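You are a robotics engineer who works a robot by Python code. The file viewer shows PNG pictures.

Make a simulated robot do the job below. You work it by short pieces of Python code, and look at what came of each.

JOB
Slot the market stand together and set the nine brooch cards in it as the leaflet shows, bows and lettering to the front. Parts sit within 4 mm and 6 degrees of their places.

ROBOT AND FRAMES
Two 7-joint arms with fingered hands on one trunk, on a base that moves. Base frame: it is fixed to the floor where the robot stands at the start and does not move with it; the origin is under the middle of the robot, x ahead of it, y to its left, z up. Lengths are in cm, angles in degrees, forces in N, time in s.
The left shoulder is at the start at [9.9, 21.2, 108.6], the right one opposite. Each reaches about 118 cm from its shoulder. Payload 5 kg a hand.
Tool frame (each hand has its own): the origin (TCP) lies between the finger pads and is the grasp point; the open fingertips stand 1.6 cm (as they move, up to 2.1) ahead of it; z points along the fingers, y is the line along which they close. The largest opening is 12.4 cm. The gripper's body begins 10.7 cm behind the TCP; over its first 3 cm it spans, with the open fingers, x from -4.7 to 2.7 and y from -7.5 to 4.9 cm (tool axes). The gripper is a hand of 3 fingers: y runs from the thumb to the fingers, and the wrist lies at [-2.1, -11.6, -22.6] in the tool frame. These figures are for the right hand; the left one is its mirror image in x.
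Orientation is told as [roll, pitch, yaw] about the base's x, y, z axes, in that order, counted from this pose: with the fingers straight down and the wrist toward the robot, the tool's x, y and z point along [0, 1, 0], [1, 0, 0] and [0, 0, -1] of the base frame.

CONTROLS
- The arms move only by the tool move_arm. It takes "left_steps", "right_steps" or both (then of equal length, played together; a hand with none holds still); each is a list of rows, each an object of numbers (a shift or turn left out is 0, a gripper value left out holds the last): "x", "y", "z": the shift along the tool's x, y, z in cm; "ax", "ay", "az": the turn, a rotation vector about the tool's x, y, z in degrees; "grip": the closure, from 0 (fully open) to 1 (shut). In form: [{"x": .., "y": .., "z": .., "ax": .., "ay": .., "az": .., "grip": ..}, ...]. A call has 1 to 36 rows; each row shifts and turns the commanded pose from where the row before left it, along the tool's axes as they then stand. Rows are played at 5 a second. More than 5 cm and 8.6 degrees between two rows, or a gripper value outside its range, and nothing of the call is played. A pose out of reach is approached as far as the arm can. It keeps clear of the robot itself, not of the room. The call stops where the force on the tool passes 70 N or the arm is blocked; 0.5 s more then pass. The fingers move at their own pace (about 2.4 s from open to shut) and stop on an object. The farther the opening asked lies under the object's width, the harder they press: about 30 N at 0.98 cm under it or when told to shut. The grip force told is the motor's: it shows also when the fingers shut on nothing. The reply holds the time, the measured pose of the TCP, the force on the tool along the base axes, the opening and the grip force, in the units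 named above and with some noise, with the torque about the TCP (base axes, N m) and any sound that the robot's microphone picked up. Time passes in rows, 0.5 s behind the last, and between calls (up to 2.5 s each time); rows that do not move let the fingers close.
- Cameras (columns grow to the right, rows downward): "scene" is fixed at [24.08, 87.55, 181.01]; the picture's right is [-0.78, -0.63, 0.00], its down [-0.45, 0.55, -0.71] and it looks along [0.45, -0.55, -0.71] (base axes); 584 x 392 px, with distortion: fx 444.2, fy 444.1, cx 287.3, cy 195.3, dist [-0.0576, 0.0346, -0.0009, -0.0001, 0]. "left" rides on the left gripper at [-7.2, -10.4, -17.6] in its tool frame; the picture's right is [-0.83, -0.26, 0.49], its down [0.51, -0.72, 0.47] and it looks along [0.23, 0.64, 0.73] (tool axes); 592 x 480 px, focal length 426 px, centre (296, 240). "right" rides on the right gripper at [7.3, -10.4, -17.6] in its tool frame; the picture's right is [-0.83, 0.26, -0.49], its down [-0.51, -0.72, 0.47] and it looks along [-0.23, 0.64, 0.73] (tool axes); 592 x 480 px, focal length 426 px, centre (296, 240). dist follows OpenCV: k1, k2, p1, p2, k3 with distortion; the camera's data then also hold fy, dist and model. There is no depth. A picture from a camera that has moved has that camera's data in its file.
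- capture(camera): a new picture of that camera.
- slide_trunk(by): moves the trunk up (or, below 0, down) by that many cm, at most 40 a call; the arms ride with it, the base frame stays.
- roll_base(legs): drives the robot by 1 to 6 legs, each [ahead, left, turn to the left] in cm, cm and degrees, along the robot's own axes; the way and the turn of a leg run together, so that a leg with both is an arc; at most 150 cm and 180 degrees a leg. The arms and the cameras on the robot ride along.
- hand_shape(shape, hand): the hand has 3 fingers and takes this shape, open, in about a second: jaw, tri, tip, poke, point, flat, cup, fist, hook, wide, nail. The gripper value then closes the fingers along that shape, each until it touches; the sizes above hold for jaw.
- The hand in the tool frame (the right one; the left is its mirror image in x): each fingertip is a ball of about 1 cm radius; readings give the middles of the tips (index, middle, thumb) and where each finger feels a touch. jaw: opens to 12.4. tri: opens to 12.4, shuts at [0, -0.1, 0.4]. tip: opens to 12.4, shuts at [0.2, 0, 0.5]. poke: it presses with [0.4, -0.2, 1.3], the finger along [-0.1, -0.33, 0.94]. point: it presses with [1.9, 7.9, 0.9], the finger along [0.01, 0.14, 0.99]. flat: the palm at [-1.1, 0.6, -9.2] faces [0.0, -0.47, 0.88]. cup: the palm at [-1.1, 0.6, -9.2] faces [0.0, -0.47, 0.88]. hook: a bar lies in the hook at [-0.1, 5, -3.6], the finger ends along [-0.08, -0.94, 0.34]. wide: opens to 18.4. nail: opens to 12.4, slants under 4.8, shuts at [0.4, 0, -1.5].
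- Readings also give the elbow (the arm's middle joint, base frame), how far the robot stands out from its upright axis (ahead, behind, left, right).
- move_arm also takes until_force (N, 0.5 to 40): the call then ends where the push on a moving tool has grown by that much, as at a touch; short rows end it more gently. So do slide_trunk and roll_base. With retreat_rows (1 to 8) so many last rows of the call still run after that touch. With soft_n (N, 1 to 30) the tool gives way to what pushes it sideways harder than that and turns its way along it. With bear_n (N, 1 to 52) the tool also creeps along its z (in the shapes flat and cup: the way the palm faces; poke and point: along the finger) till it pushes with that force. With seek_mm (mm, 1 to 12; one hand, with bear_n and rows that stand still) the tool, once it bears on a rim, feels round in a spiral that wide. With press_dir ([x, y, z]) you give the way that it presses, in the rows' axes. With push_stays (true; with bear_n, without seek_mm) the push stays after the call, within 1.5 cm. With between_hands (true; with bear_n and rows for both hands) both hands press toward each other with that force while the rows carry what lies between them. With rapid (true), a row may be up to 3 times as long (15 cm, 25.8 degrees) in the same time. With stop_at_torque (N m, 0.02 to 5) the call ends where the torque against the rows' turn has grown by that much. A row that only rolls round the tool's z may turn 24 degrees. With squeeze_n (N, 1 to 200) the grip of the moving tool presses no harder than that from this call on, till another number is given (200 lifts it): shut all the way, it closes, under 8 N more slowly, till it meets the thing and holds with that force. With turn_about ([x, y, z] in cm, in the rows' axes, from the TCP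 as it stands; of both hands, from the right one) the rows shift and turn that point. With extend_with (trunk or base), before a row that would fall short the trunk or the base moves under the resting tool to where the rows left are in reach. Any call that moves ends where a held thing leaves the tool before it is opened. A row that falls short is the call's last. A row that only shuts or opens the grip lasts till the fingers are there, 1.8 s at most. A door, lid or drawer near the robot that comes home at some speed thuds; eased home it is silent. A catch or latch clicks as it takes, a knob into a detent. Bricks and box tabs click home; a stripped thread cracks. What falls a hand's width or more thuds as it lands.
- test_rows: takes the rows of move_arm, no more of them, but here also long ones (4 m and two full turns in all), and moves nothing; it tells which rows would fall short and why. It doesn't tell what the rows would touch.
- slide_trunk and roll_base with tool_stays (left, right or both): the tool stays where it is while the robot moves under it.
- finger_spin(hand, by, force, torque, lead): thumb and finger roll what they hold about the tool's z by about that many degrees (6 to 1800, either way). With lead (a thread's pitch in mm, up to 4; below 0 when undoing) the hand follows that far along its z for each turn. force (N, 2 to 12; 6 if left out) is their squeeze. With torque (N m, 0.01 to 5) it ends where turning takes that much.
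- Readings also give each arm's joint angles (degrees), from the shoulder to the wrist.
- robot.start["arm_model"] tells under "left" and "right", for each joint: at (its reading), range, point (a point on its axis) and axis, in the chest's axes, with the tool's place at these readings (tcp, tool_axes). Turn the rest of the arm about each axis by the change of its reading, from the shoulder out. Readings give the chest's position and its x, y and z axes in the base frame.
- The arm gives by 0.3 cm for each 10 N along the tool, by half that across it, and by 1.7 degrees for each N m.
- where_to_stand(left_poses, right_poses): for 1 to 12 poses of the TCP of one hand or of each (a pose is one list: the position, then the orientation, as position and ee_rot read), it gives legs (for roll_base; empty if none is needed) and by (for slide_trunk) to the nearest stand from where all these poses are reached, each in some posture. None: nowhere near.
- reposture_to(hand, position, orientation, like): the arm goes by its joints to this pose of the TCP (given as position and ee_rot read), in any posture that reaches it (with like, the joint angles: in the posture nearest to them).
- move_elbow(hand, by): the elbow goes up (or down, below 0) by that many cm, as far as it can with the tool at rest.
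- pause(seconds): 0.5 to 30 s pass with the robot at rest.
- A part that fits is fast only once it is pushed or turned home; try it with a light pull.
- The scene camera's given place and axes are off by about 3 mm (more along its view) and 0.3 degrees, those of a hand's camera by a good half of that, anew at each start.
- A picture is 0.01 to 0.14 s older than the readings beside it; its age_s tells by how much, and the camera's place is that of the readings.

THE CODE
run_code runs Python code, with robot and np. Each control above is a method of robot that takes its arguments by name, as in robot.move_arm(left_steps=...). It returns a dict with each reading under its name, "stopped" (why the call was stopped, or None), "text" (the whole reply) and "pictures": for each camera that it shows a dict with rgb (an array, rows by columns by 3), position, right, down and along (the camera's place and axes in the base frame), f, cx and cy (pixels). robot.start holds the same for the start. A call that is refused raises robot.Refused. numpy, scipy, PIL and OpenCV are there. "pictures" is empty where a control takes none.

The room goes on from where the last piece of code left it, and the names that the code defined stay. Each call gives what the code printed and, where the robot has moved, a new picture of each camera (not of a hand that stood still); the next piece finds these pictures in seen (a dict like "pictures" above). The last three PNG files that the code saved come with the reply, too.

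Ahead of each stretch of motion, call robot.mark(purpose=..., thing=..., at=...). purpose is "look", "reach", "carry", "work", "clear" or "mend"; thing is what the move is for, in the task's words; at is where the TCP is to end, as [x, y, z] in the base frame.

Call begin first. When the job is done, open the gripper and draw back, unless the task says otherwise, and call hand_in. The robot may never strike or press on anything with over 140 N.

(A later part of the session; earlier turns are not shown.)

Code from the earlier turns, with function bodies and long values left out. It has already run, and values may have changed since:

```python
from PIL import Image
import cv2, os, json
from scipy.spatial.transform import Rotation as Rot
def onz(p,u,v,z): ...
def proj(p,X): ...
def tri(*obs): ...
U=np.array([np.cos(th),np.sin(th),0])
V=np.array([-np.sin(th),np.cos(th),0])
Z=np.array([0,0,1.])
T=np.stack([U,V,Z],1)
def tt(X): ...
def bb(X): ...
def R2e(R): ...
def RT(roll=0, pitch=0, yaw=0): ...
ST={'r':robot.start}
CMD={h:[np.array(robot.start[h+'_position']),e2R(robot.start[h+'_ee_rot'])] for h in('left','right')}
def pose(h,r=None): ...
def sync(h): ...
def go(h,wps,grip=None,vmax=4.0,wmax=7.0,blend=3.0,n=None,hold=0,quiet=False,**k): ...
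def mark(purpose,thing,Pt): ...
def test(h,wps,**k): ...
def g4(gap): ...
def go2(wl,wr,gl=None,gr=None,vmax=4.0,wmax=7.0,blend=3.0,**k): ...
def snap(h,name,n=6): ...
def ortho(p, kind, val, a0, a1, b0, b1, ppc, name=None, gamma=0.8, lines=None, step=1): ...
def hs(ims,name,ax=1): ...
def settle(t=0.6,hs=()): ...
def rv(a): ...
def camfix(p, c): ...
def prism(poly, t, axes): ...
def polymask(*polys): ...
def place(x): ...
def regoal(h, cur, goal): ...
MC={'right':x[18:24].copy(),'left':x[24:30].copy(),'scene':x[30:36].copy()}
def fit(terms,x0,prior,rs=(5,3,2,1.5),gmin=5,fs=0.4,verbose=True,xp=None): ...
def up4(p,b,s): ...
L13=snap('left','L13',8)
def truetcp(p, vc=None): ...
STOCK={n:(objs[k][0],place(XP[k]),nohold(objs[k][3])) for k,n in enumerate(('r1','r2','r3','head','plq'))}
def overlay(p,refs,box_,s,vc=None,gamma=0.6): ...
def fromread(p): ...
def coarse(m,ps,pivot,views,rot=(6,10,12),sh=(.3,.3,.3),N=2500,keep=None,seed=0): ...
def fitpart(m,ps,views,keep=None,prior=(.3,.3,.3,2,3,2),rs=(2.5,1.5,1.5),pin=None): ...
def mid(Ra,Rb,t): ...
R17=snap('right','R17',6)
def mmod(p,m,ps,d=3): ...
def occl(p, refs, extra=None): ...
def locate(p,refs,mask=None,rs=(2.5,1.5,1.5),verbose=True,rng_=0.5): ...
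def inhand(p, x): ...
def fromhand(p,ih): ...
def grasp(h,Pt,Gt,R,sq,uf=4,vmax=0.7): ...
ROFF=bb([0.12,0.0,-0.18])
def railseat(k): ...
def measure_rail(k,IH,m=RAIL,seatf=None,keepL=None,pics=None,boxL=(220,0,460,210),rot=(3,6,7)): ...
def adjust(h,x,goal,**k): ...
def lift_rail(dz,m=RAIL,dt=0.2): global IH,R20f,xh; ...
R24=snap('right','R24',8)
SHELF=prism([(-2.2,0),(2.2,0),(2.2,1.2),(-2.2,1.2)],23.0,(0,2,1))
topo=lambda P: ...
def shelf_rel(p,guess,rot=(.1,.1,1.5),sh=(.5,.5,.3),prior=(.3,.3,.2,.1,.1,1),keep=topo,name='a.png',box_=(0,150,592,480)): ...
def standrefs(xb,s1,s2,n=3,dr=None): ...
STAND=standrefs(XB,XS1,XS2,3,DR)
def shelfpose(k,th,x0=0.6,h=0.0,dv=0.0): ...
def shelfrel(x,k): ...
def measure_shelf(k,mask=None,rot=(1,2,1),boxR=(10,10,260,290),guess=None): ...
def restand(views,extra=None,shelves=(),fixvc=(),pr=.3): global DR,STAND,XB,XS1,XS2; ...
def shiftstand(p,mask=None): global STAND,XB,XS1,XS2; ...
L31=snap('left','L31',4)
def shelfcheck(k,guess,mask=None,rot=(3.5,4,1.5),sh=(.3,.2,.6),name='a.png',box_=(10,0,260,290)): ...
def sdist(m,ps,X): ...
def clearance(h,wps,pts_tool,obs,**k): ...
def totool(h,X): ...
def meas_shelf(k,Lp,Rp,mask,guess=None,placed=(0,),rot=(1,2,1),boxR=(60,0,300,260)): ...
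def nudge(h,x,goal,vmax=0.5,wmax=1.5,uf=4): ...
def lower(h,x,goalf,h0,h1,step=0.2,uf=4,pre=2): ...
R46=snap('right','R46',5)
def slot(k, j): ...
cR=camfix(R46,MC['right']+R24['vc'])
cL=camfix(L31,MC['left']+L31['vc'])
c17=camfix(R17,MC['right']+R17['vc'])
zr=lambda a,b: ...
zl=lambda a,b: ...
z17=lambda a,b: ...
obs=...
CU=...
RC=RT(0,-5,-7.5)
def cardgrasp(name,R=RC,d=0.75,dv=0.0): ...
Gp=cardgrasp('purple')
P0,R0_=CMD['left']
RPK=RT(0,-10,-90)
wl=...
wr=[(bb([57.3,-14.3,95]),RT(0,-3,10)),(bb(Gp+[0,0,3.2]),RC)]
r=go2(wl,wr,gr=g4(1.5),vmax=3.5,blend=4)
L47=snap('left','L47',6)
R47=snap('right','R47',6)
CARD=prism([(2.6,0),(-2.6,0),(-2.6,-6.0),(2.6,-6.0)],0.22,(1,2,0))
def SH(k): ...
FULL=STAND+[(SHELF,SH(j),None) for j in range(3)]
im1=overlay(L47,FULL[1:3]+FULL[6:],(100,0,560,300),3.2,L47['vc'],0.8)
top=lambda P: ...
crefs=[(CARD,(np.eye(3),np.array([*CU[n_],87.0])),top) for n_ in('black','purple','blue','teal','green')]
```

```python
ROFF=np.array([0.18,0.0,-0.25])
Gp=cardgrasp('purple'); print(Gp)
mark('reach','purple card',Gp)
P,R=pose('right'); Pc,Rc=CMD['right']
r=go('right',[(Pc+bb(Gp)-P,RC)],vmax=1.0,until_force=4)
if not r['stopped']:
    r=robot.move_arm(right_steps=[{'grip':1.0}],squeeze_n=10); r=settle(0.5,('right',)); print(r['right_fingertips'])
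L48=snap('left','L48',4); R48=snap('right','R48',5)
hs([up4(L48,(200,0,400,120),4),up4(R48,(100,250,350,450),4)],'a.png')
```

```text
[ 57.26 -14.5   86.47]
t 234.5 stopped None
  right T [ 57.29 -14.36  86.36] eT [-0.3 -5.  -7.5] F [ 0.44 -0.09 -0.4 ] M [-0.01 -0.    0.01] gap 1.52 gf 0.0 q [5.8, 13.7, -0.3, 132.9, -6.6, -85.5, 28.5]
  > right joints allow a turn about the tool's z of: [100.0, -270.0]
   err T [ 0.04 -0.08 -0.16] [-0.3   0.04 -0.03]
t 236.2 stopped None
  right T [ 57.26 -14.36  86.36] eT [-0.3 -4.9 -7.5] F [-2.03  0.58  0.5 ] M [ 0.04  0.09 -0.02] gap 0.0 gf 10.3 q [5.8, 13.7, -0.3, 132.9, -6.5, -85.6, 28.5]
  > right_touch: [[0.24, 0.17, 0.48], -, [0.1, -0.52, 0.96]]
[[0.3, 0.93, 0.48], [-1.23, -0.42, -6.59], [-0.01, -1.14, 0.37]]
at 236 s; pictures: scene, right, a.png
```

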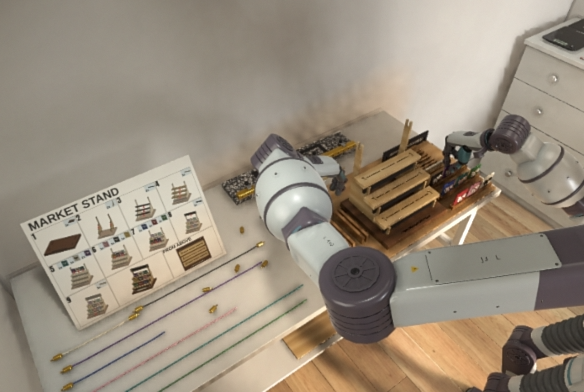

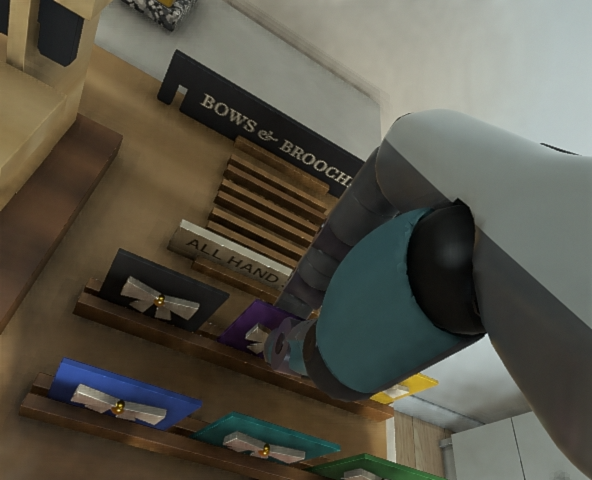

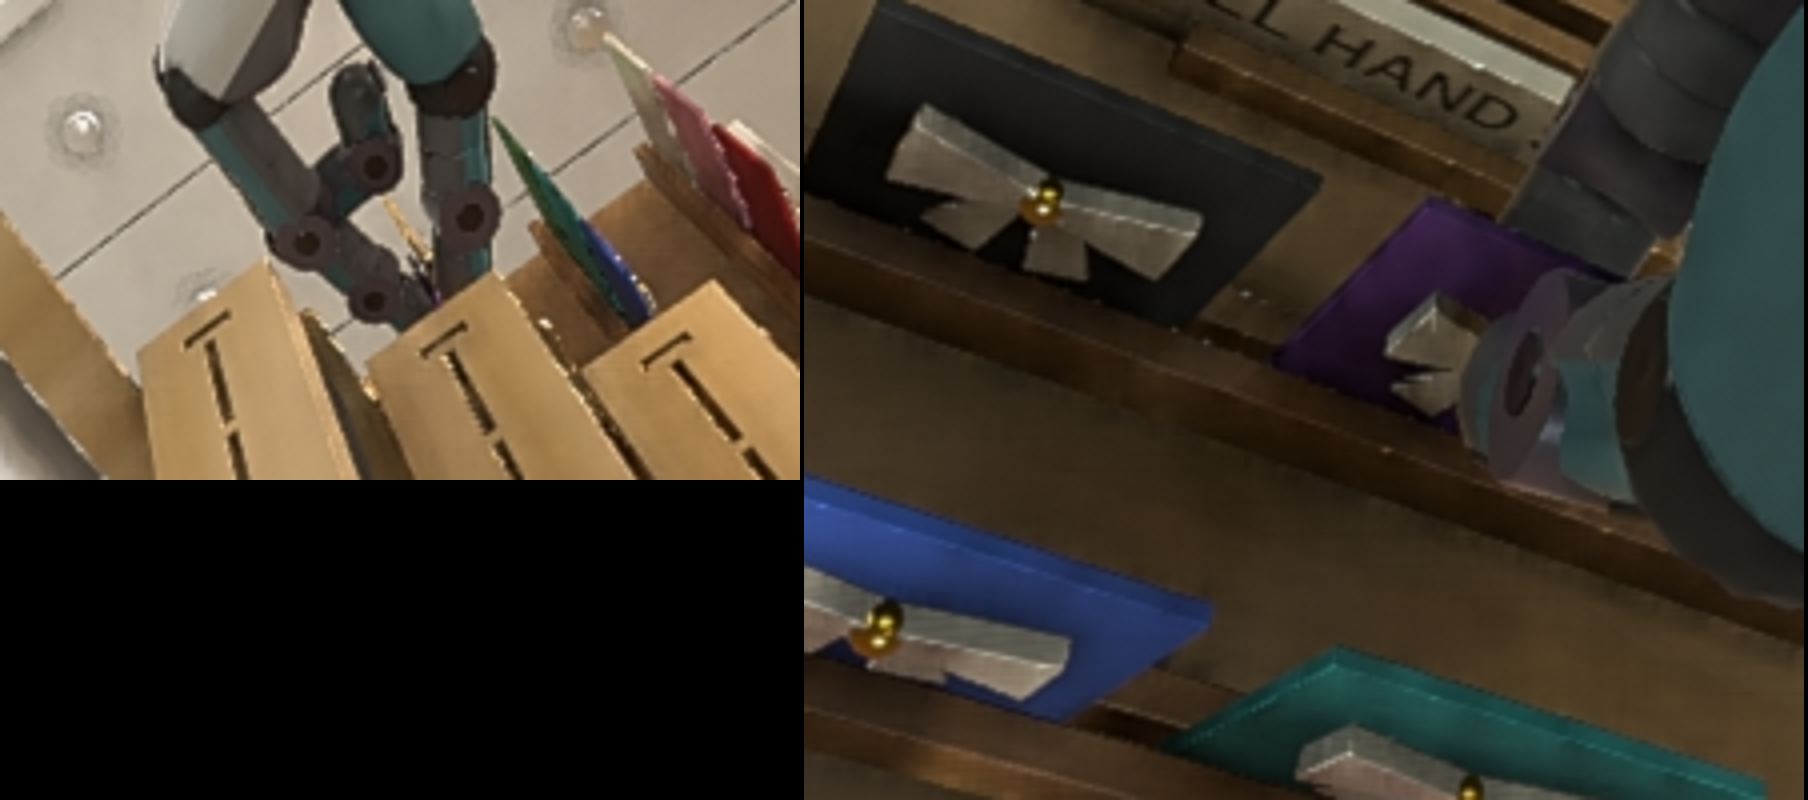

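```python
mark('carry','purple card',slot(2,0)+[0,0,4.5])
Pc,Rc=CMD['right']
r=go('right',[(Pc+Z*7.0,Rc)],vmax=1.6)
r=settle(0.5,('right',)); print(r['right_fingertips'])
L49=snap('left','L49',5); R49=snap('right','R49',5)
hs([up4(L49,(200,0,360,120),5.5),up4(R49,(180,260,340,420),5.5)],'a.png')
```

```text
t 238.1 stopped None
  right T [ 57.15 -14.52  93.51] eT [-0.2 -5.2 -7.5] F [-0.07 -0.12  0.3 ] M [-0.03 -0.02  0.01] gap 0.0 gf 10.0 q [11.3, 14.3, 0.8, 138.4, -4.5, -96.2, 26.2]
  > right_touch: [[0.34, 0.09, 0.43], -, [0.07, -0.23, 0.34]]
  > right joints allow a turn about the tool's z of: [90.0, -270.0]
   err T [-0.1  -0.24 -0.01] [-0.22 -0.17 -0.02]
t 238.6 stopped None
  right T [ 57.16 -14.5   93.5 ] eT [-0.3 -5.1 -7.5] F [-0.4  -0.42 -0.7 ] M [-0.01 -0.03  0.01] gap 0.0 gf 9.9 q [11.4, 14.3, 0.8, 138.4, -4.5, -96.2, 26.2]
  > right_touch: [[0.28, 0.16, 0.38], -, [0.12, -0.24, 0.43]]
[[0.48, 0.45, 0.37], [-1.21, -0.34, -6.99], [-0.02, -0.64, 0.15]]
at 239 s; pictures: scene, right, a.png
```

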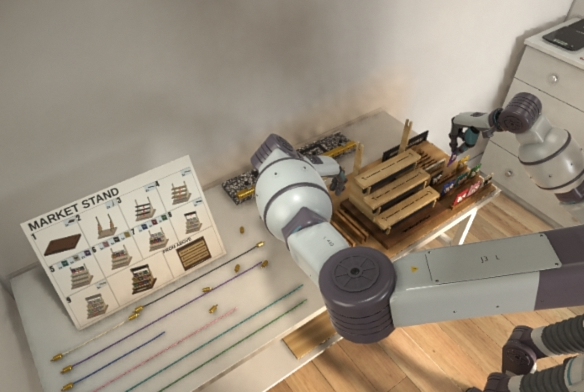

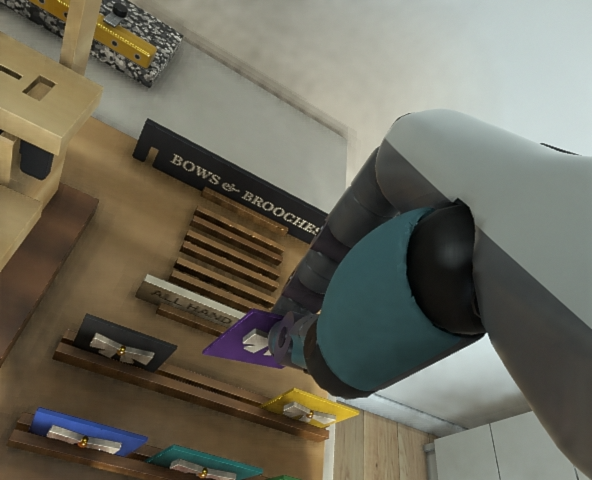

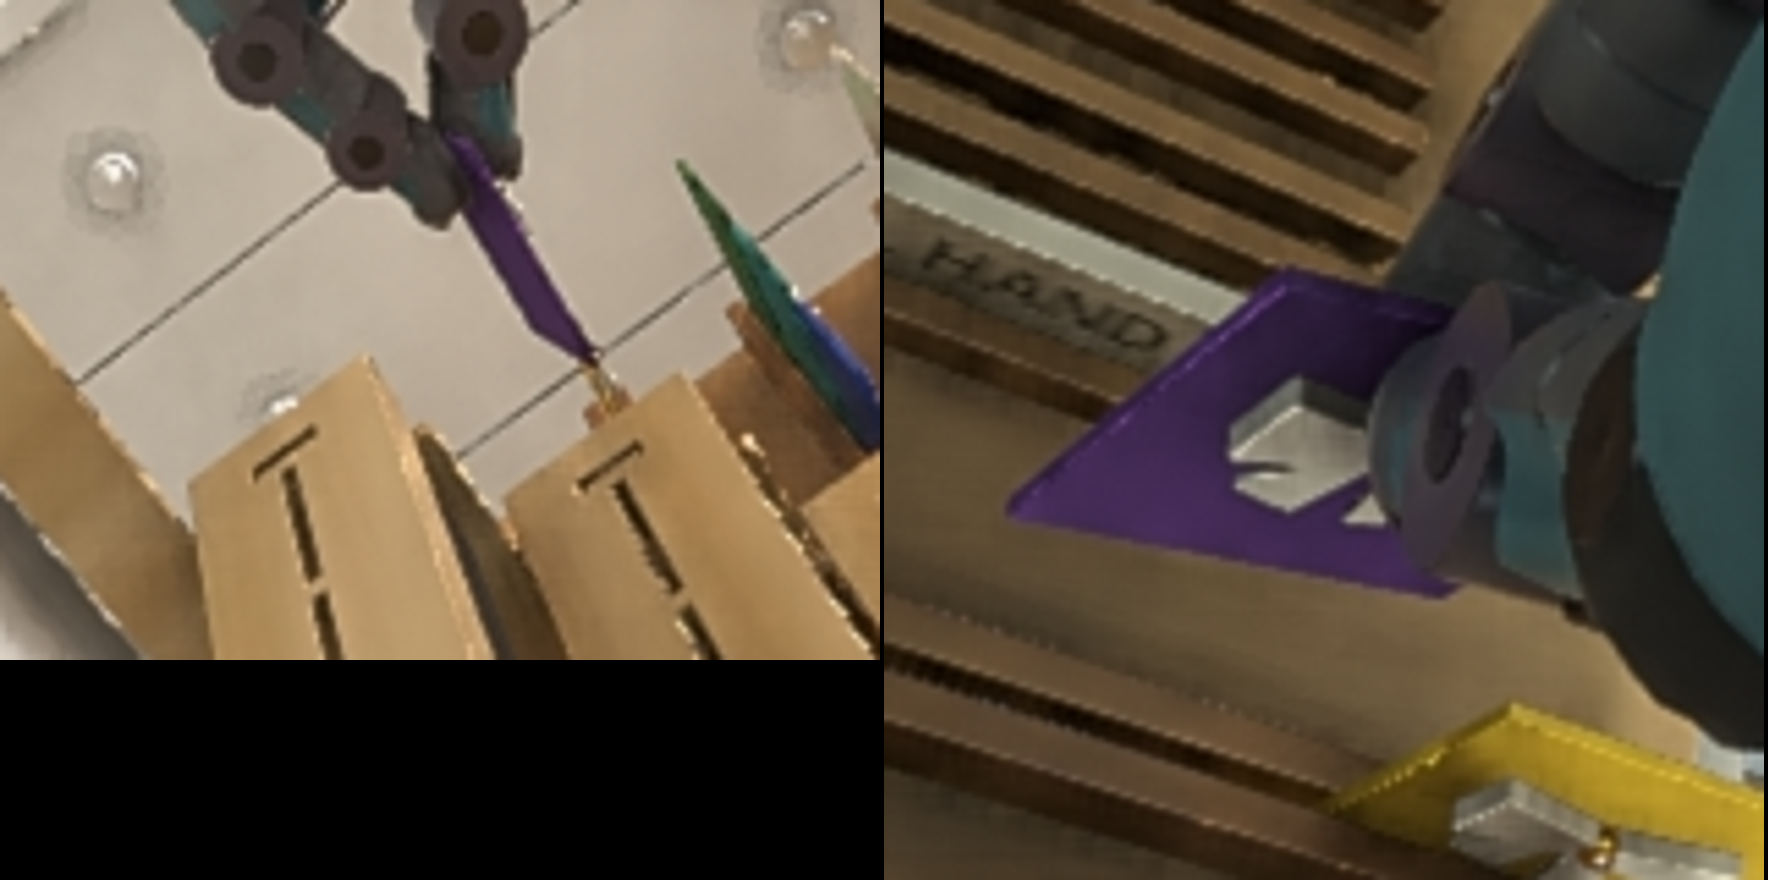

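```python
HMC=polymask([(266,336),(272,322),(284,316),(289,309),(292,270),(380,140),(400,105),(592,105),(592,480),(470,345),(370,402),(330,398),(305,374),(275,366),(268,352)])
VL=L47['vc'].copy()
def cardfit(Lp,Rp,guess,maskL=None,rot=(8,10,15),sh=(.3,.3,.3),N=2500,name='a.png',useL=True,prior=(.3,.3,.3,5,5,5)):
    Lp['vc']=VL; Lp['hm']=L13['hm']; Rp['hm']=HMC
    piv=guess[1]+guess[0]@np.array([0,0,-0.7])
    vs=[dict(p=Rp,sil=True)]+([dict(p=Lp,mask=maskL,sil=True,keep=lambda P:P[:,2]<-2.0)] if useL else [])
    g0=coarse(CARD,guess,piv,vs,rot=rot,sh=sh,N=N)
    x,tms=fitpart(CARD,g0,vs,prior=prior,rs=(2,1.5))
    R,t=place(x); cs=np.array([t+R@np.array([0,a,b]) for a in(-2.6,2.6) for b in(0,-6)]); ims=[]
    for p in (Lp,Rp):
        c=camfix(p,MC[p['hand']]+p['vc']); px=proj(c,cs@T.T); m_=px.mean(0); hw=55 if p is Lp else 70
        x0=int(np.clip(m_[0]-hw,0,592-2*hw)); y0=int(np.clip(m_[1]-hw,0,480-2*hw))
        ims.append(overlay(p,[(CARD,(R,t),None)],(x0,y0,x0+2*hw,y0+2*hw),770/(2*hw),p['vc'],0.7))
    hs(ims,name); return x
R49['hm']=HMC
locate(R49,[c_ for i_,c_ in enumerate(crefs) if i_!=1]+[(CARD,(np.eye(3),np.array([*CU['yellow'],87.0])),top)],mask=polymask([(198,355),(250,305),(300,310),(300,375)]))
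Pt=tt(truetcp(R49,R49['vc'])[0])
xc=cardfit(L49,R49,(rv([0,0,8]),Pt+[0.05,0,0.35]))
```

```text
n [66, 75, 76, 5, 90] med|e| [0.18, 0.45, 0.32, 0.3, 0.35]
score 0.79 vc [ 0.08  0.06 -0.24 -0.18 -0.01 -0.02] true [ 56.98 -14.55  93.7 ] [-0.18 -5.   -7.51] true-reading [-0.17 -0.05  0.2 ]
coarse 0.97 [ 0.03  0.11  0.12  2.13 -1.86  1.41]
n [49, 52] med|e| [0.12, 0.09]
part [ 57.14 -14.49  94.06   1.29  -1.62   9.33] sd [0.03 0.03 0.03 0.43 0.24 0.35]
at 239 s; pictures: a.png
```

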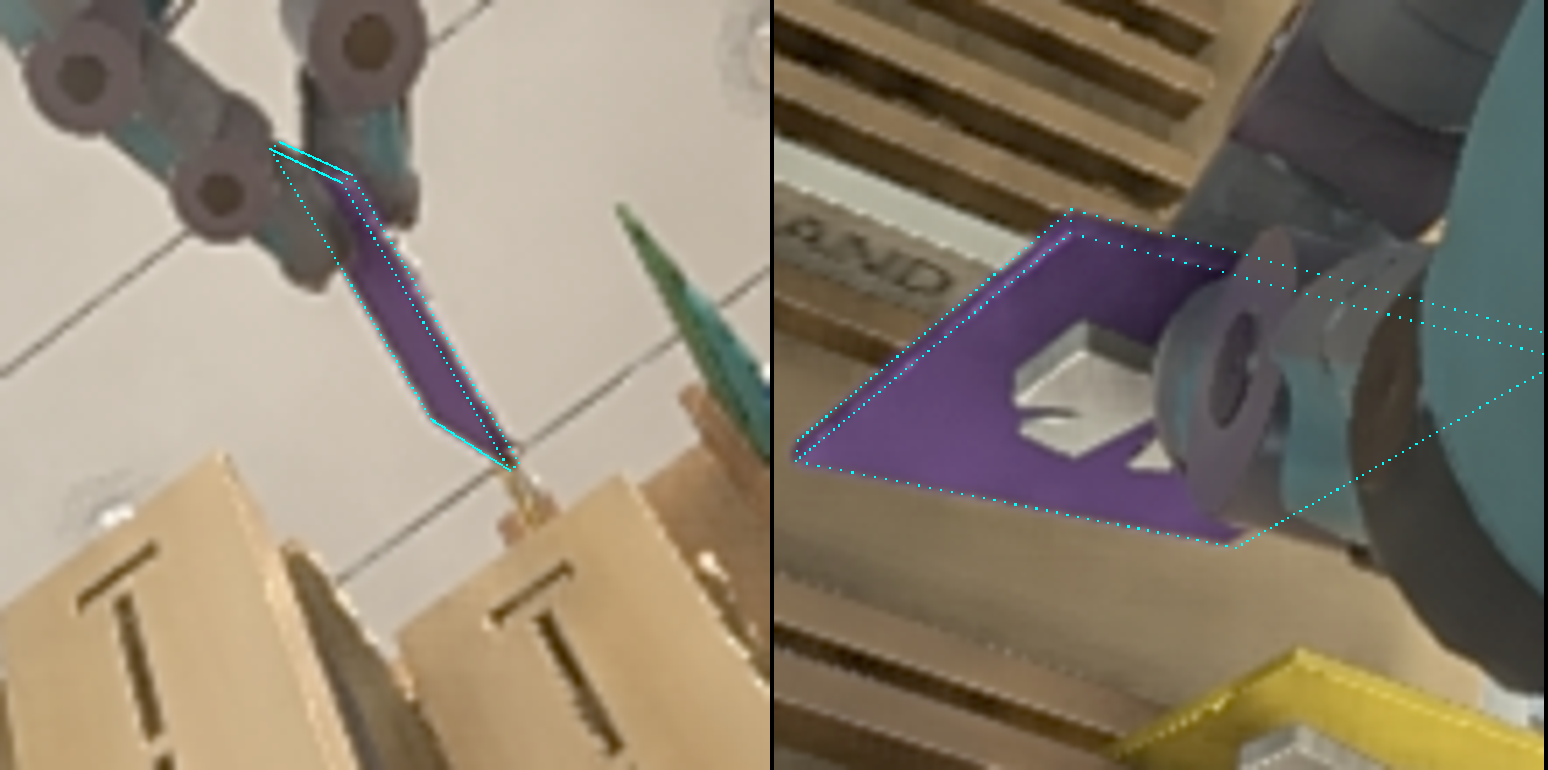

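```python
def cardpose(k,j,h,roll=0.,du=0.,dv=0.,pitch=0.):
    Rb=SH(k)[0]; R=Rb@rv([roll,0,0])@rv([0,pitch,0]); return R,slot(k,j)+np.array([du,dv,h])+R@np.array([0,0,6.0])
def cardrel(x,k,j):
    R,t=place(x); Rb=SH(k)[0]; c=[Rb.T@(t+R@np.array([0,s*2.6,-6.0])-slot(k,j))-[0,s*2.6,0] for s in(1,-1)]
    a=np.degrees(Rot.from_matrix(Rb.T@R).as_rotvec()); print('corner L',c[0],'corner R',c[1],'rot',a.round(1)); return c
IH=inhand(R49,xc)
P,R=pose('right'); Pc,Rc=CMD['right']
Ph,Rh=regoal('right',place(xc),cardpose(2,0,1.2)); print(tt(Ph),R2e(T.T@Rh))
w=[(bb([57.6,-6,100.8]),mid(Rc,Rh,0.4)),(bb([58.2,5,103]),Rh),(bb([62.0,14.6,103]),Rh),(Ph,Rh)]
Rs,ts=place(xc); gc=np.array([[0,b,c] for b in np.linspace(-2.6,2.6,5) for c in np.linspace(-6,0,4)])
pt=np.vstack([totool('right',gc@Rs.T+ts),[[x_,y_,z_] for x_ in(-2.6,1.6) for y_,z_ in((3,-1),(5.5,-4),(5.8,-8),(-4,-3))]])
OBS=[(m,ps) for m,ps,k in FULL[1:]]
print(clearance('right',w,pt,OBS,vmax=3.0,blend=4)); test('right',w,vmax=3.0,blend=4)
```

```text
[ 62.59  15.96 101.59] [ -1.99  -3.89 -16.82]
[9.4 7.9 5.8 4.5 3.1 2.8 2.  3.  3.  2.7 2.6 2.3 1.9 1.2]
14 every row is in reach
at 239 s; pictures: scene
```

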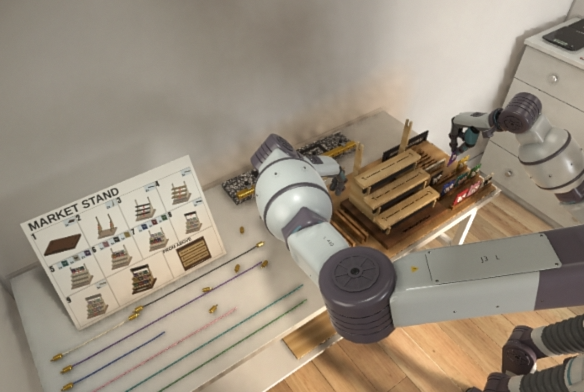

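```python
r=go('right',w,grip=1.0,vmax=3.0,blend=4,squeeze_n=6)
r=settle(0.6,('right',)); print(r['right_fingertips'])
L50=snap('left','L50',5); R50=snap('right','R50',5)
hs([up4(L50,(60,0,400,260),2.6),up4(R50,(60,150,460,480),2.2)],'a.png')
```

```text
t 241.8 stopped None
  right T [ 62.46  15.92 101.67] eT [ -2.   -3.9 -16.8] F [-0.04 -0.22  0.3 ] M [-0.02  0.   -0.03] gap 0.0 gf 5.8 q [40.7, -6.6, -28.7, 113.8, -33.3, -115.2, 40.7]
  > right_touch: [[0.27, 0.13, 0.42], -, [0.17, -0.17, 0.39]]
  > right joints allow a turn about the tool's z of: [30.0, -280.0]
   err T [-0.13 -0.03  0.08] [-0.01 -0.01  0.02]
t 242.4 stopped None
  right T [ 62.43  15.75 101.65] eT [ -1.9  -3.9 -16.9] F [-0.39 -0.11 -0.1 ] M [ 0.    0.02 -0.03] gap 0.0 gf 6.0 q [40.7, -6.6, -28.6, 113.8, -33.3, -115.2, 40.7]
  > right_touch: [[0.26, 0.04, 0.48], -, [0.26, -0.26, 0.35]]
[[0.38, 0.49, 0.51], [-1.15, -0.38, -7.08], [0.04, -0.69, 0.21]]
at 242 s; pictures: scene, right, a.png
```

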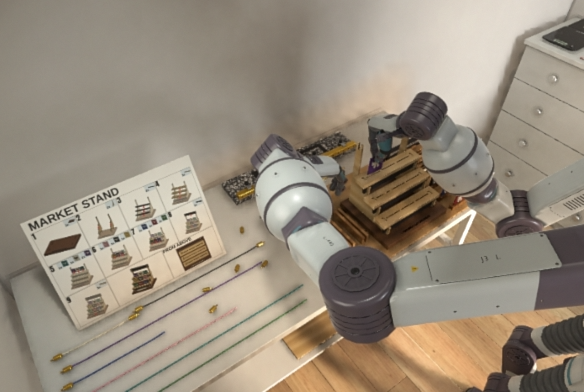

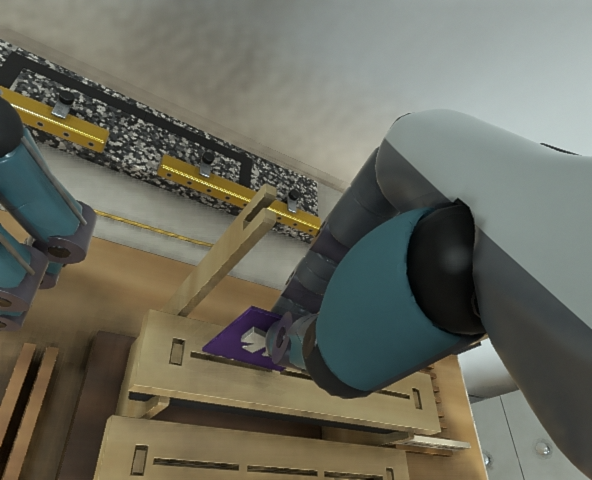

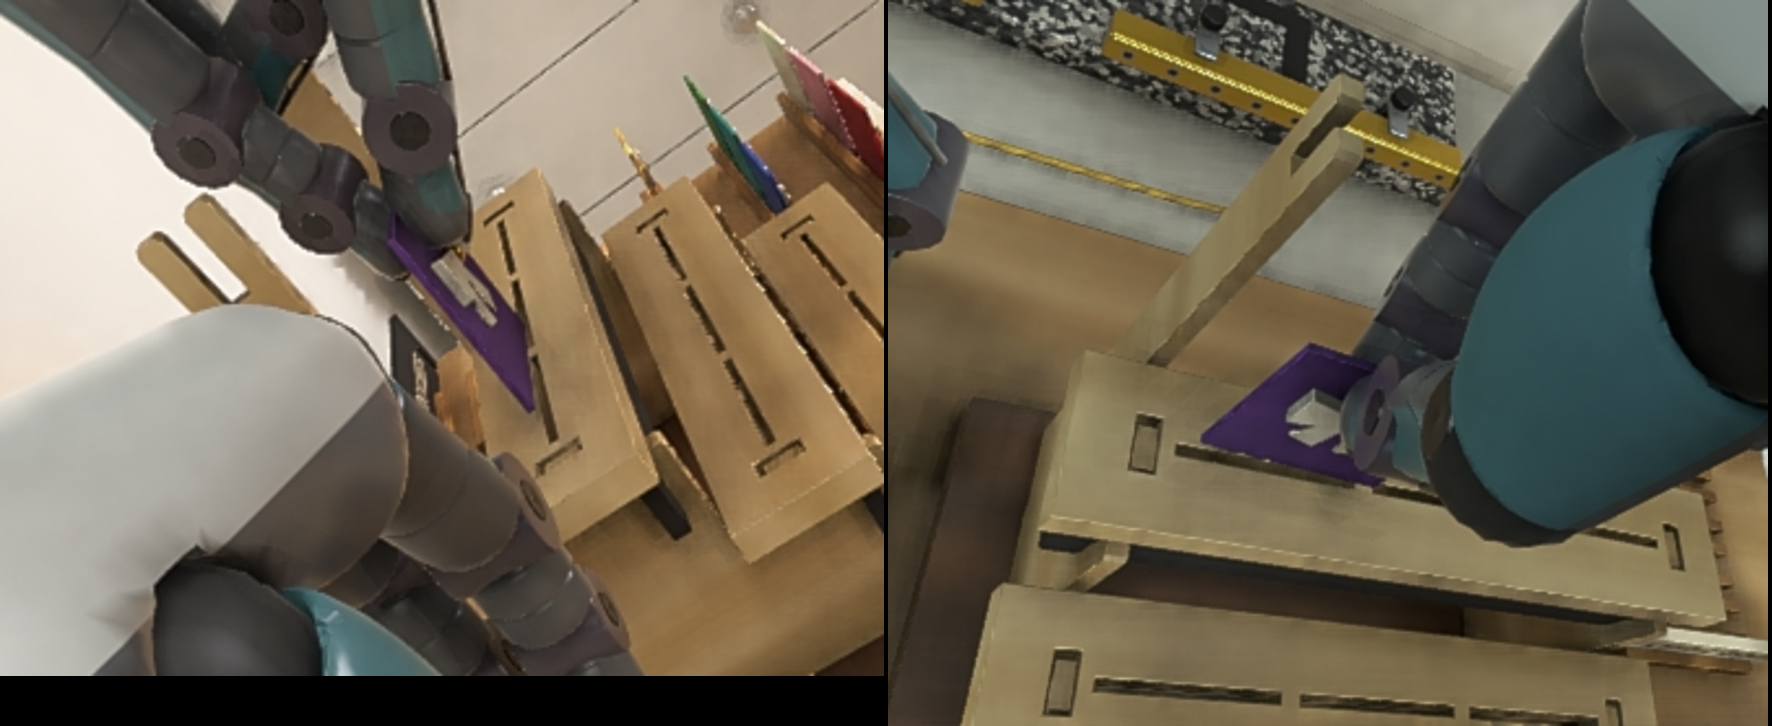

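```python
HPTS=np.array([[x_,y_,z_] for x_ in(-1.2,1.5) for y_,z_ in((1.7,1.7),(-1.9,1.6),(3.4,-0.8),(-3.6,-1))]+[[x_,y_,z_] for x_ in(-3,2) for y_,z_ in((6,-4),(-5.3,-5),(6,-12),(-7,-12))])
def handmask(Lp,P,R):
    c=camfix(Lp,MC['left']+VL); px=proj(c,HPTS@R.T+P); m=np.zeros((480,592),np.uint8); cv2.fillConvexPoly(m,cv2.convexHull(px.astype(np.int32)),1); return m
PLACED=[]
shtop=lambda P:P[:,2]>1.1
def meas_card(k,j,guess=None,rot=(4,6,8),sh=(.25,.25,.25),N=1500,zin=0.0,n=5):
    global VL,IH,Lc,Rc_
    Lp=snap('left','Lc',n); Rp=snap('right','Rc',n); Lc,Rc_=Lp,Rp
    Lp['hm']=L13['hm']; Rp['hm']=HMC
    g0=guess or fromhand(Rp,IH)
    refs=[(SHELF,SH(i),shtop) for i in range(3)]+[STAND[0]]
    occ=[(CARD,ps) for ps in PLACED]
    mR=mmod(Rp,CARD,g0,8)
    for m,ps in occ: mR=mR|mmod(Rp,m,ps,5)
    import io,contextlib
    with contextlib.redirect_stdout(io.StringIO()) as f_: locate(Rp,refs+STAND[1:3],mask=mR,rng_=0.4)
    # final camera fit: weight the target shelf most
    def refine(p,mask,vc):
        p['sq']=True; p.pop('g0.7',None); p['vc']=vc; ms=occl(p,refs,mask)
        terms=[dict(p=p,m=m,pose=lambda x,ps=ps:ps,cam=lambda x:MC[p['hand']]+x,keep=kp,mask=mk,w=(1.5 if i==k else 0.5),ds=0.15) for i,((m,ps,kp),mk) in enumerate(zip(refs,ms))]
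        x,sd=fit(terms,vc,[.1,.1,.1,.1,.1,.1],rs=(1.5,1.2),verbose=False); p['vc']=x; return x
    vr=refine(Rp,mR,Rp['vc']); g0=guess or fromhand(Rp,IH)
    Lp['vc']=VL; mL=handmask(Lp,*Rp['tcp'])|mmod(Lp,CARD,g0,7)
    for m,ps in occ: mL=mL|mmod(Lp,m,ps,5)
    vl=refine(Lp,mL,VL.copy())
    piv=g0[1]+g0[0]@np.array([0,0,-0.7])
    kz=-6.01+zin
    cl=tt(Lp['position']); mLc=np.zeros((480,592),np.uint8); mRc=np.zeros((480,592),np.uint8)
    for m,ps in occ:
        if ps[1][1]>g0[1][1]+2 and ps[1][0]<g0[1][0]+2: mLc|=mmod(Lp,m,ps,3)
    vs=[dict(p=Rp,sil=True,keep=lambda P:P[:,2]>kz),dict(p=Lp,sil=True,mask=mLc,keep=lambda P:(P[:,2]>kz)&((P[:,2]<-2.6)|(P[:,1]>2.5)))]
    with contextlib.redirect_stdout(io.StringIO()): g1=coarse(CARD,g0,piv,vs,rot=rot,sh=sh,N=N)
    x,tms=fitpart(CARD,g1,vs,prior=(.3,.3,.3,5,5,5),rs=(2,1.5)); IH=inhand(Rp,x)
    print('true-reading',tt(truetcp(Rp,vr)[0]-Rp['tcp'][0]),'dVL',(vl-VL).round(2)); cardrel(x,k,j)
    R,t=place(x); cs=np.array([t+R@np.array([0,a,b]) for a in(-2.6,2.6) for b in(0,-6)]); ims=[]
    for p in (Lp,Rp):
        c=camfix(p,MC[p['hand']]+p['vc']); px=proj(c,cs@T.T); m_=px.mean(0)+([0,12] if p is Lp else [-15,5]); hw=55 if p is Lp else 70
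        x0=int(np.clip(m_[0]-hw,0,592-2*hw)); y0=int(np.clip(m_[1]-hw,0,480-2*hw))
        ims.append(overlay(p,[(CARD,(R,t),None),(SHELF,SH(k),None)],(x0,y0,x0+2*hw,y0+2*hw),600/(2*hw),p['vc'],0.7))
    hs(ims,'a.png'); return x
xc=meas_card(2,0)
```

```text
n [53, 57] med|e| [0.07, 0.11]
part [ 62.46  15.84 101.96   0.11  -0.16  -3.12] sd [0.02 0.02 0.03 0.33 0.2  0.24]
true-reading [-0.23  0.07  0.16] dVL [ 0.04 -0.04 -0.03 -0.04 -0.05  0.  ]
corner L [ 0.01 -0.13  1.01] corner R [-0.26 -0.12  0.99] rot [ 0.2 -0.1 -3. ]
at 242 s; pictures: a.png
```

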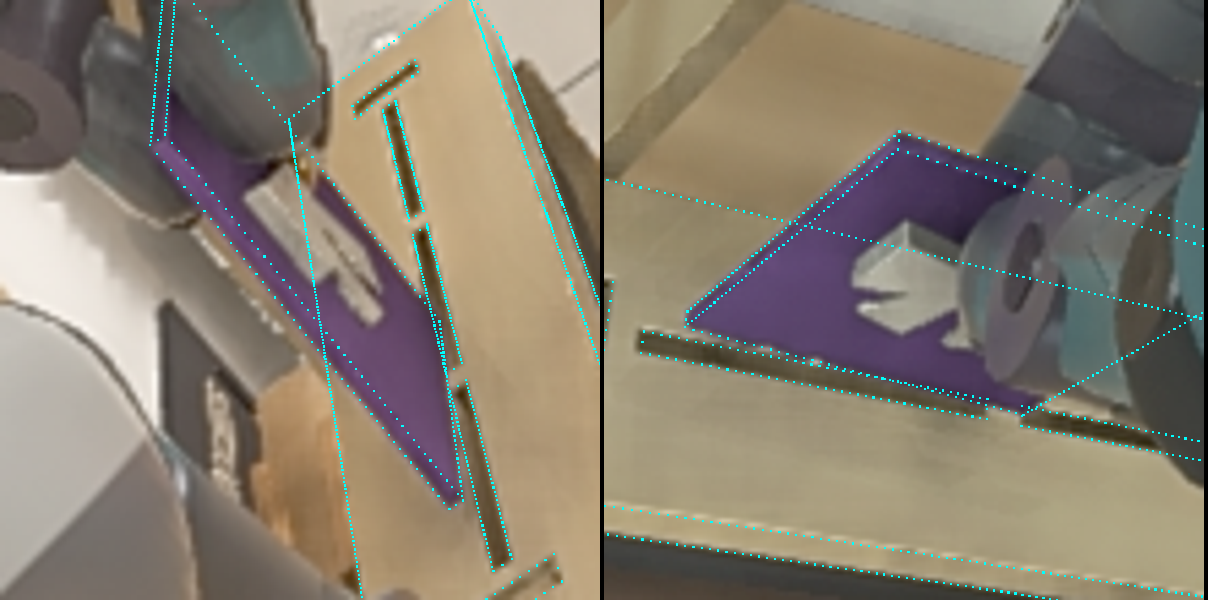

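```python
r=nudge('right',xc,cardpose(2,0,0.3),vmax=0.4,wmax=1.5,uf=3)
xc=meas_card(2,0)
```

```text
t 243.8 stopped None
  right T [ 62.63  15.87 100.8 ] eT [ -2.1  -4.1 -14. ] F [-0.08  0.29  0.3 ] M [ 0.01 -0.03  0.  ] gap 0.0 gf 6.1 q [41.6, -3.0, -30.9, 114.1, -28.2, -114.9, 42.9]
  > right_touch: [[0.33, 0.06, 0.4], -, [0.2, -0.17, 0.45]]
  > right joints allow a turn about the tool's z of: [30.0, -270.0]
   err T [-0.1  -0.23 -0.09] [ 0.07 -0.26 -0.19]
n [53, 57] med|e| [0.07, 0.12]
part [ 62.61  15.98 101.19  -0.15  -0.38  -0.34] sd [0.02 0.02 0.03 0.34 0.19 0.23]
true-reading [-0.24  0.07  0.19] dVL [ 0.08 -0.04 -0.03 -0.05 -0.09  0.01]
corner L [ 0.06 -0.02  0.23] corner R [ 0.04 -0.02  0.23] rot [-0.  -0.3 -0.2]
at 244 s; pictures: scene, right, a.png
```

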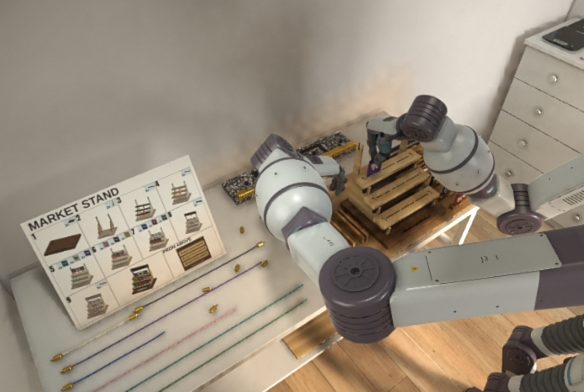

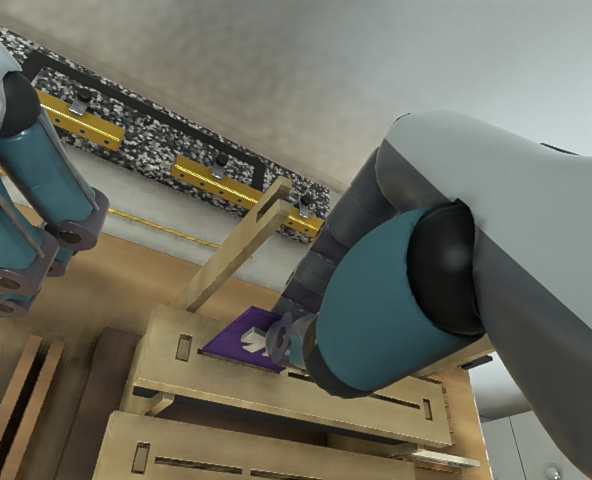

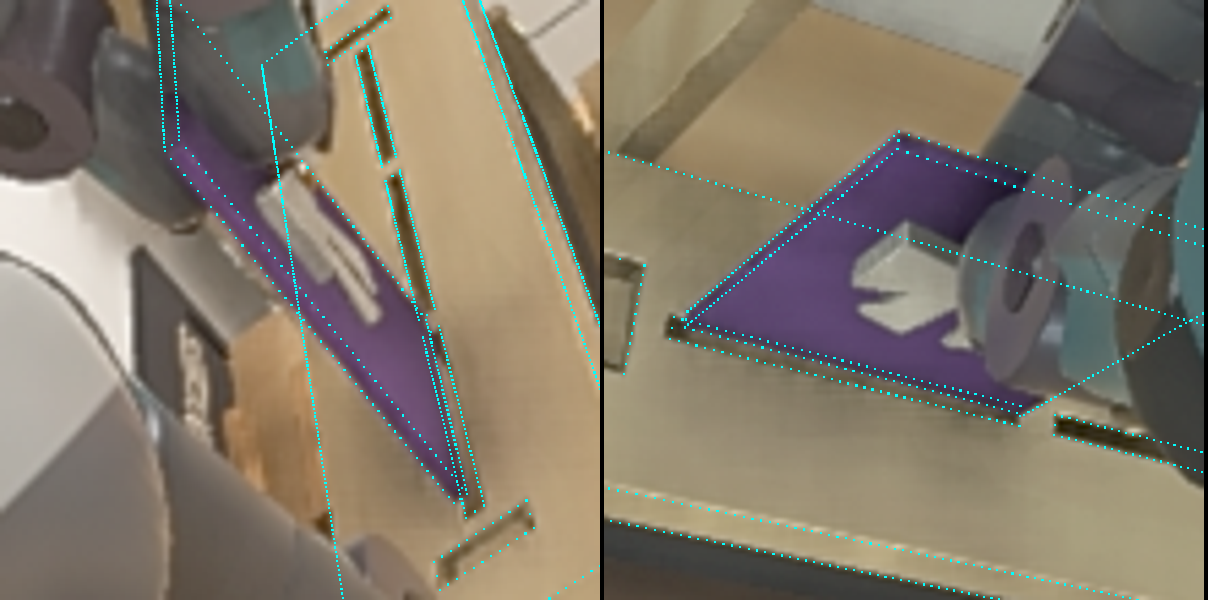

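```python
r=lower('right',xc,lambda h:cardpose(2,0,h),0.15,-1.15,step=0.15,uf=2.5,pre=1)
print(r['right_fingertips'])
xc=meas_card(2,0,zin=1.2,rot=(5,8,8),sh=(.25,.25,.5))
```

```text
t 246.7 stopped None
  right T [62.59 15.98 99.6 ] eT [ -2.3  -3.5 -13.5] F [ 0.11  0.34 -0.7 ] M [ 0.   -0.01 -0.02] gap 0.03 gf 6.4 q [41.2, -1.9, -31.7, 113.5, -26.5, -114.5, 44.2]
  > right_touch: [[0.31, 0.08, 0.4], -, [0.16, -0.25, 0.38]]
  > right joints allow a turn about the tool's z of: [30.0, -270.0]
t 247.2 stopped None
  right T [62.6  15.98 99.62] eT [ -2.3  -3.5 -13.5] F [-0.03  0.1   0.4 ] M [ 0.01 -0.01  0.01] gap 0.03 gf 6.0 q [41.2, -1.9, -31.7, 113.5, -26.5, -114.5, 44.2]
  > right_touch: [[0.32, 0.14, 0.39], -, [0.18, -0.28, 0.45]]
TCP - seated [-0.    0.12 -0.96]
[[0.43, 0.51, 0.39], [-1.15, -0.38, -7.08], [0.04, -0.69, 0.21]]
n [26, 28] med|e| [0.06, 0.11]
part [62.66 16.   99.91  1.16 -0.35  2.3 ] sd [0.04 0.04 0.08 0.82 0.65 0.38]
true-reading [-0.29 -0.03  0.19] dVL [ 0.12 -0.05 -0.   -0.05 -0.13 -0.02]
corner L [-0.02  0.14 -0.99] corner R [ 0.2   0.15 -1.1 ] rot [ 1.3 -0.3  2.4]
at 247 s; pictures: scene, right, a.png
```

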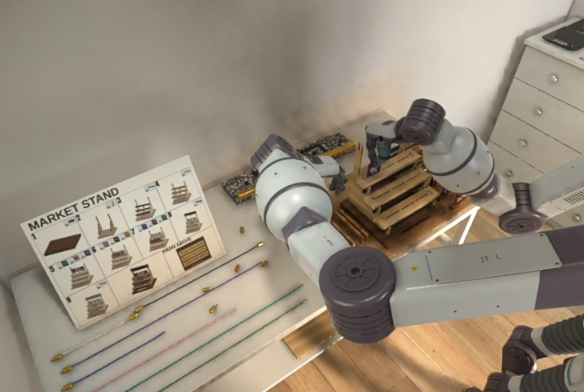

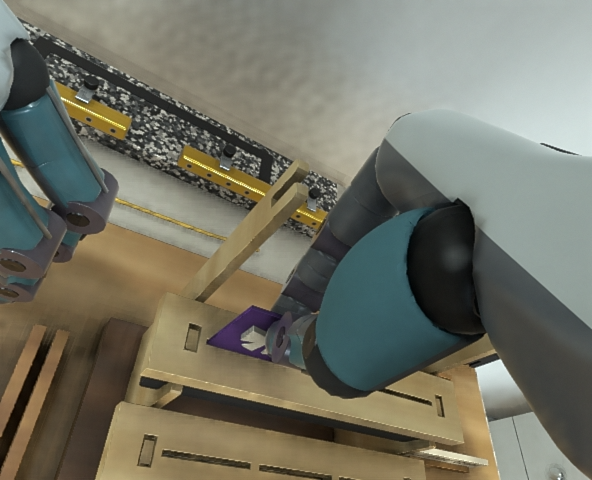

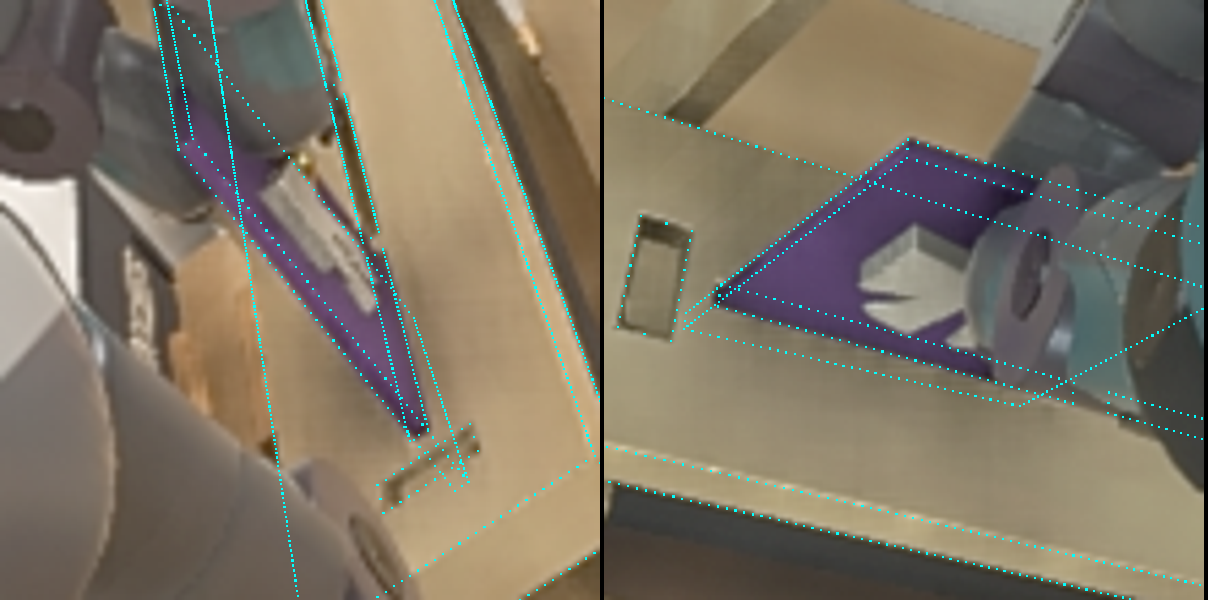

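```python
RC=RT(0,-4,-12)
RACK=set(CU)-{'purple'}
def release(name,gap=1.5):
    P=tt(pose('right')[0]); mark('clear',name,P+[0,0,2.5])
    r=robot.move_arm(right_steps=[{'grip':g4(gap)}]); ST['r']=r; print('open',r['right_finger_gap'],tt(r['right_wrist_force']))
def rackrefs(): return [(CARD,(np.eye(3),np.array([*CU[n_],87.0])),top) for n_ in sorted(RACK)]
def look_rack(name):
    global Rr
    Rr=snap('right','Rr',5); Lr=snap('left','Lr',3)
    refs=[c_ for c_ in rackrefs()]
    px=proj(Rr,np.array([c_[1][1] for c_ in refs])@T.T); refs=[c_ for c_,q_ in zip(refs,px) if -40<q_[0]<630 and 0<q_[1]<500]
    Pt_,Rt_=locate(Rr,refs+STOCK_+[STAND[0]])
    hs([overlay(Rr,refs,(0,120,460,480),1.7,Rr['vc'],0.7),up4(Lr,(80,0,480,240),2.2)],'a.png'); return tt(Pt_)
print(type(STOCK), list(STOCK) if isinstance(STOCK,dict) else len(STOCK))
STOCK_=[STOCK['head'],STOCK['plq']]
release('purple card')
PLACED.append(cardpose(2,0,-1.0))
Pc,Rc=CMD['right']; G_=cardgrasp('cream',RC,0.6)
w=[(Pc+Z*2.8-V*0.6,Rc),(bb([57.5,5,103]),Rc),(bb([49.5,-16,96.5]),RC),(bb(G_+[0,0,4.2]),RC),(bb(G_+[0,0,2.6]),RC)]
test('right',w,vmax=3.8,blend=4)
mark('reach','cream card',G_)
r=go('right',w,vmax=3.8,blend=4); settle(0.5,('right',))
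Ptrue=look_rack('cream')
```

```text
<class 'dict'> ['head', 'plq']
open 1.3 [-0.28  0.65 -0.1 ]
15 right hand would fall short: row 9, 10, 11, 12, 13 (row 9: joint 4 at its end (1 is at the shoulder); short by 0.5 cm and 0.0 degrees; no clear posture reaches the last pose from here; it does with the base 0.0 cm ahead and 10.0 to the left; it does with the tool turned by [7.0, 13.0, 0.0] degrees about the base axes; with extend_with the robot looks for a place from which the rows are in reach)
t 251.1 stopped None
  right T [52.65 -7.85 98.98] eT [ -1.   -4.2 -12.7] F [ 0.39  0.11 -0.1 ] M [-0.02  0.04 -0.02] gap 1.31 gf 0.0 q [17.7, 3.7, -9.1, 143.8, -22.3, -110.6, 23.7]
  > right hand out of reach, approached as far as the arm can: row 9 (row 9: joint 4 at its end (1 is at the shoulder); short by 0.5 cm and 0.0 degrees)
  > right joints allow a turn about the tool's z of: [60.0, 0.0]
   err T [ 5.38 13.12  9.76] [-1.02  0.02 -0.77]
t 251.6 stopped None
  right T [52.62 -7.9  99.  ] eT [ -1.2  -4.2 -12.7] F [ 0.12 -0.07 -0.2 ] M [-0.01  0.02  0.02] gap 1.31 gf 0.2 q [17.8, 3.7, -9.2, 143.8, -22.4, -110.7, 23.6]
n [93, 86, 89, 0, 2, 79, 0, 147, 66, 88] med|e| [0.4, 0.28, 0.4, None, 0.37, 0.3, None, 0.15, 0.28, 0.25]
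score 0.73 vc [ 0.23 -0.16 -0.09 -0.35 -0.04 -0.13] true [52.59 -7.82 99.34] [ -1.12  -3.65 -12.93] true-reading [-0.03  0.08  0.34]
at 252 s; pictures: scene, right, a.png
```

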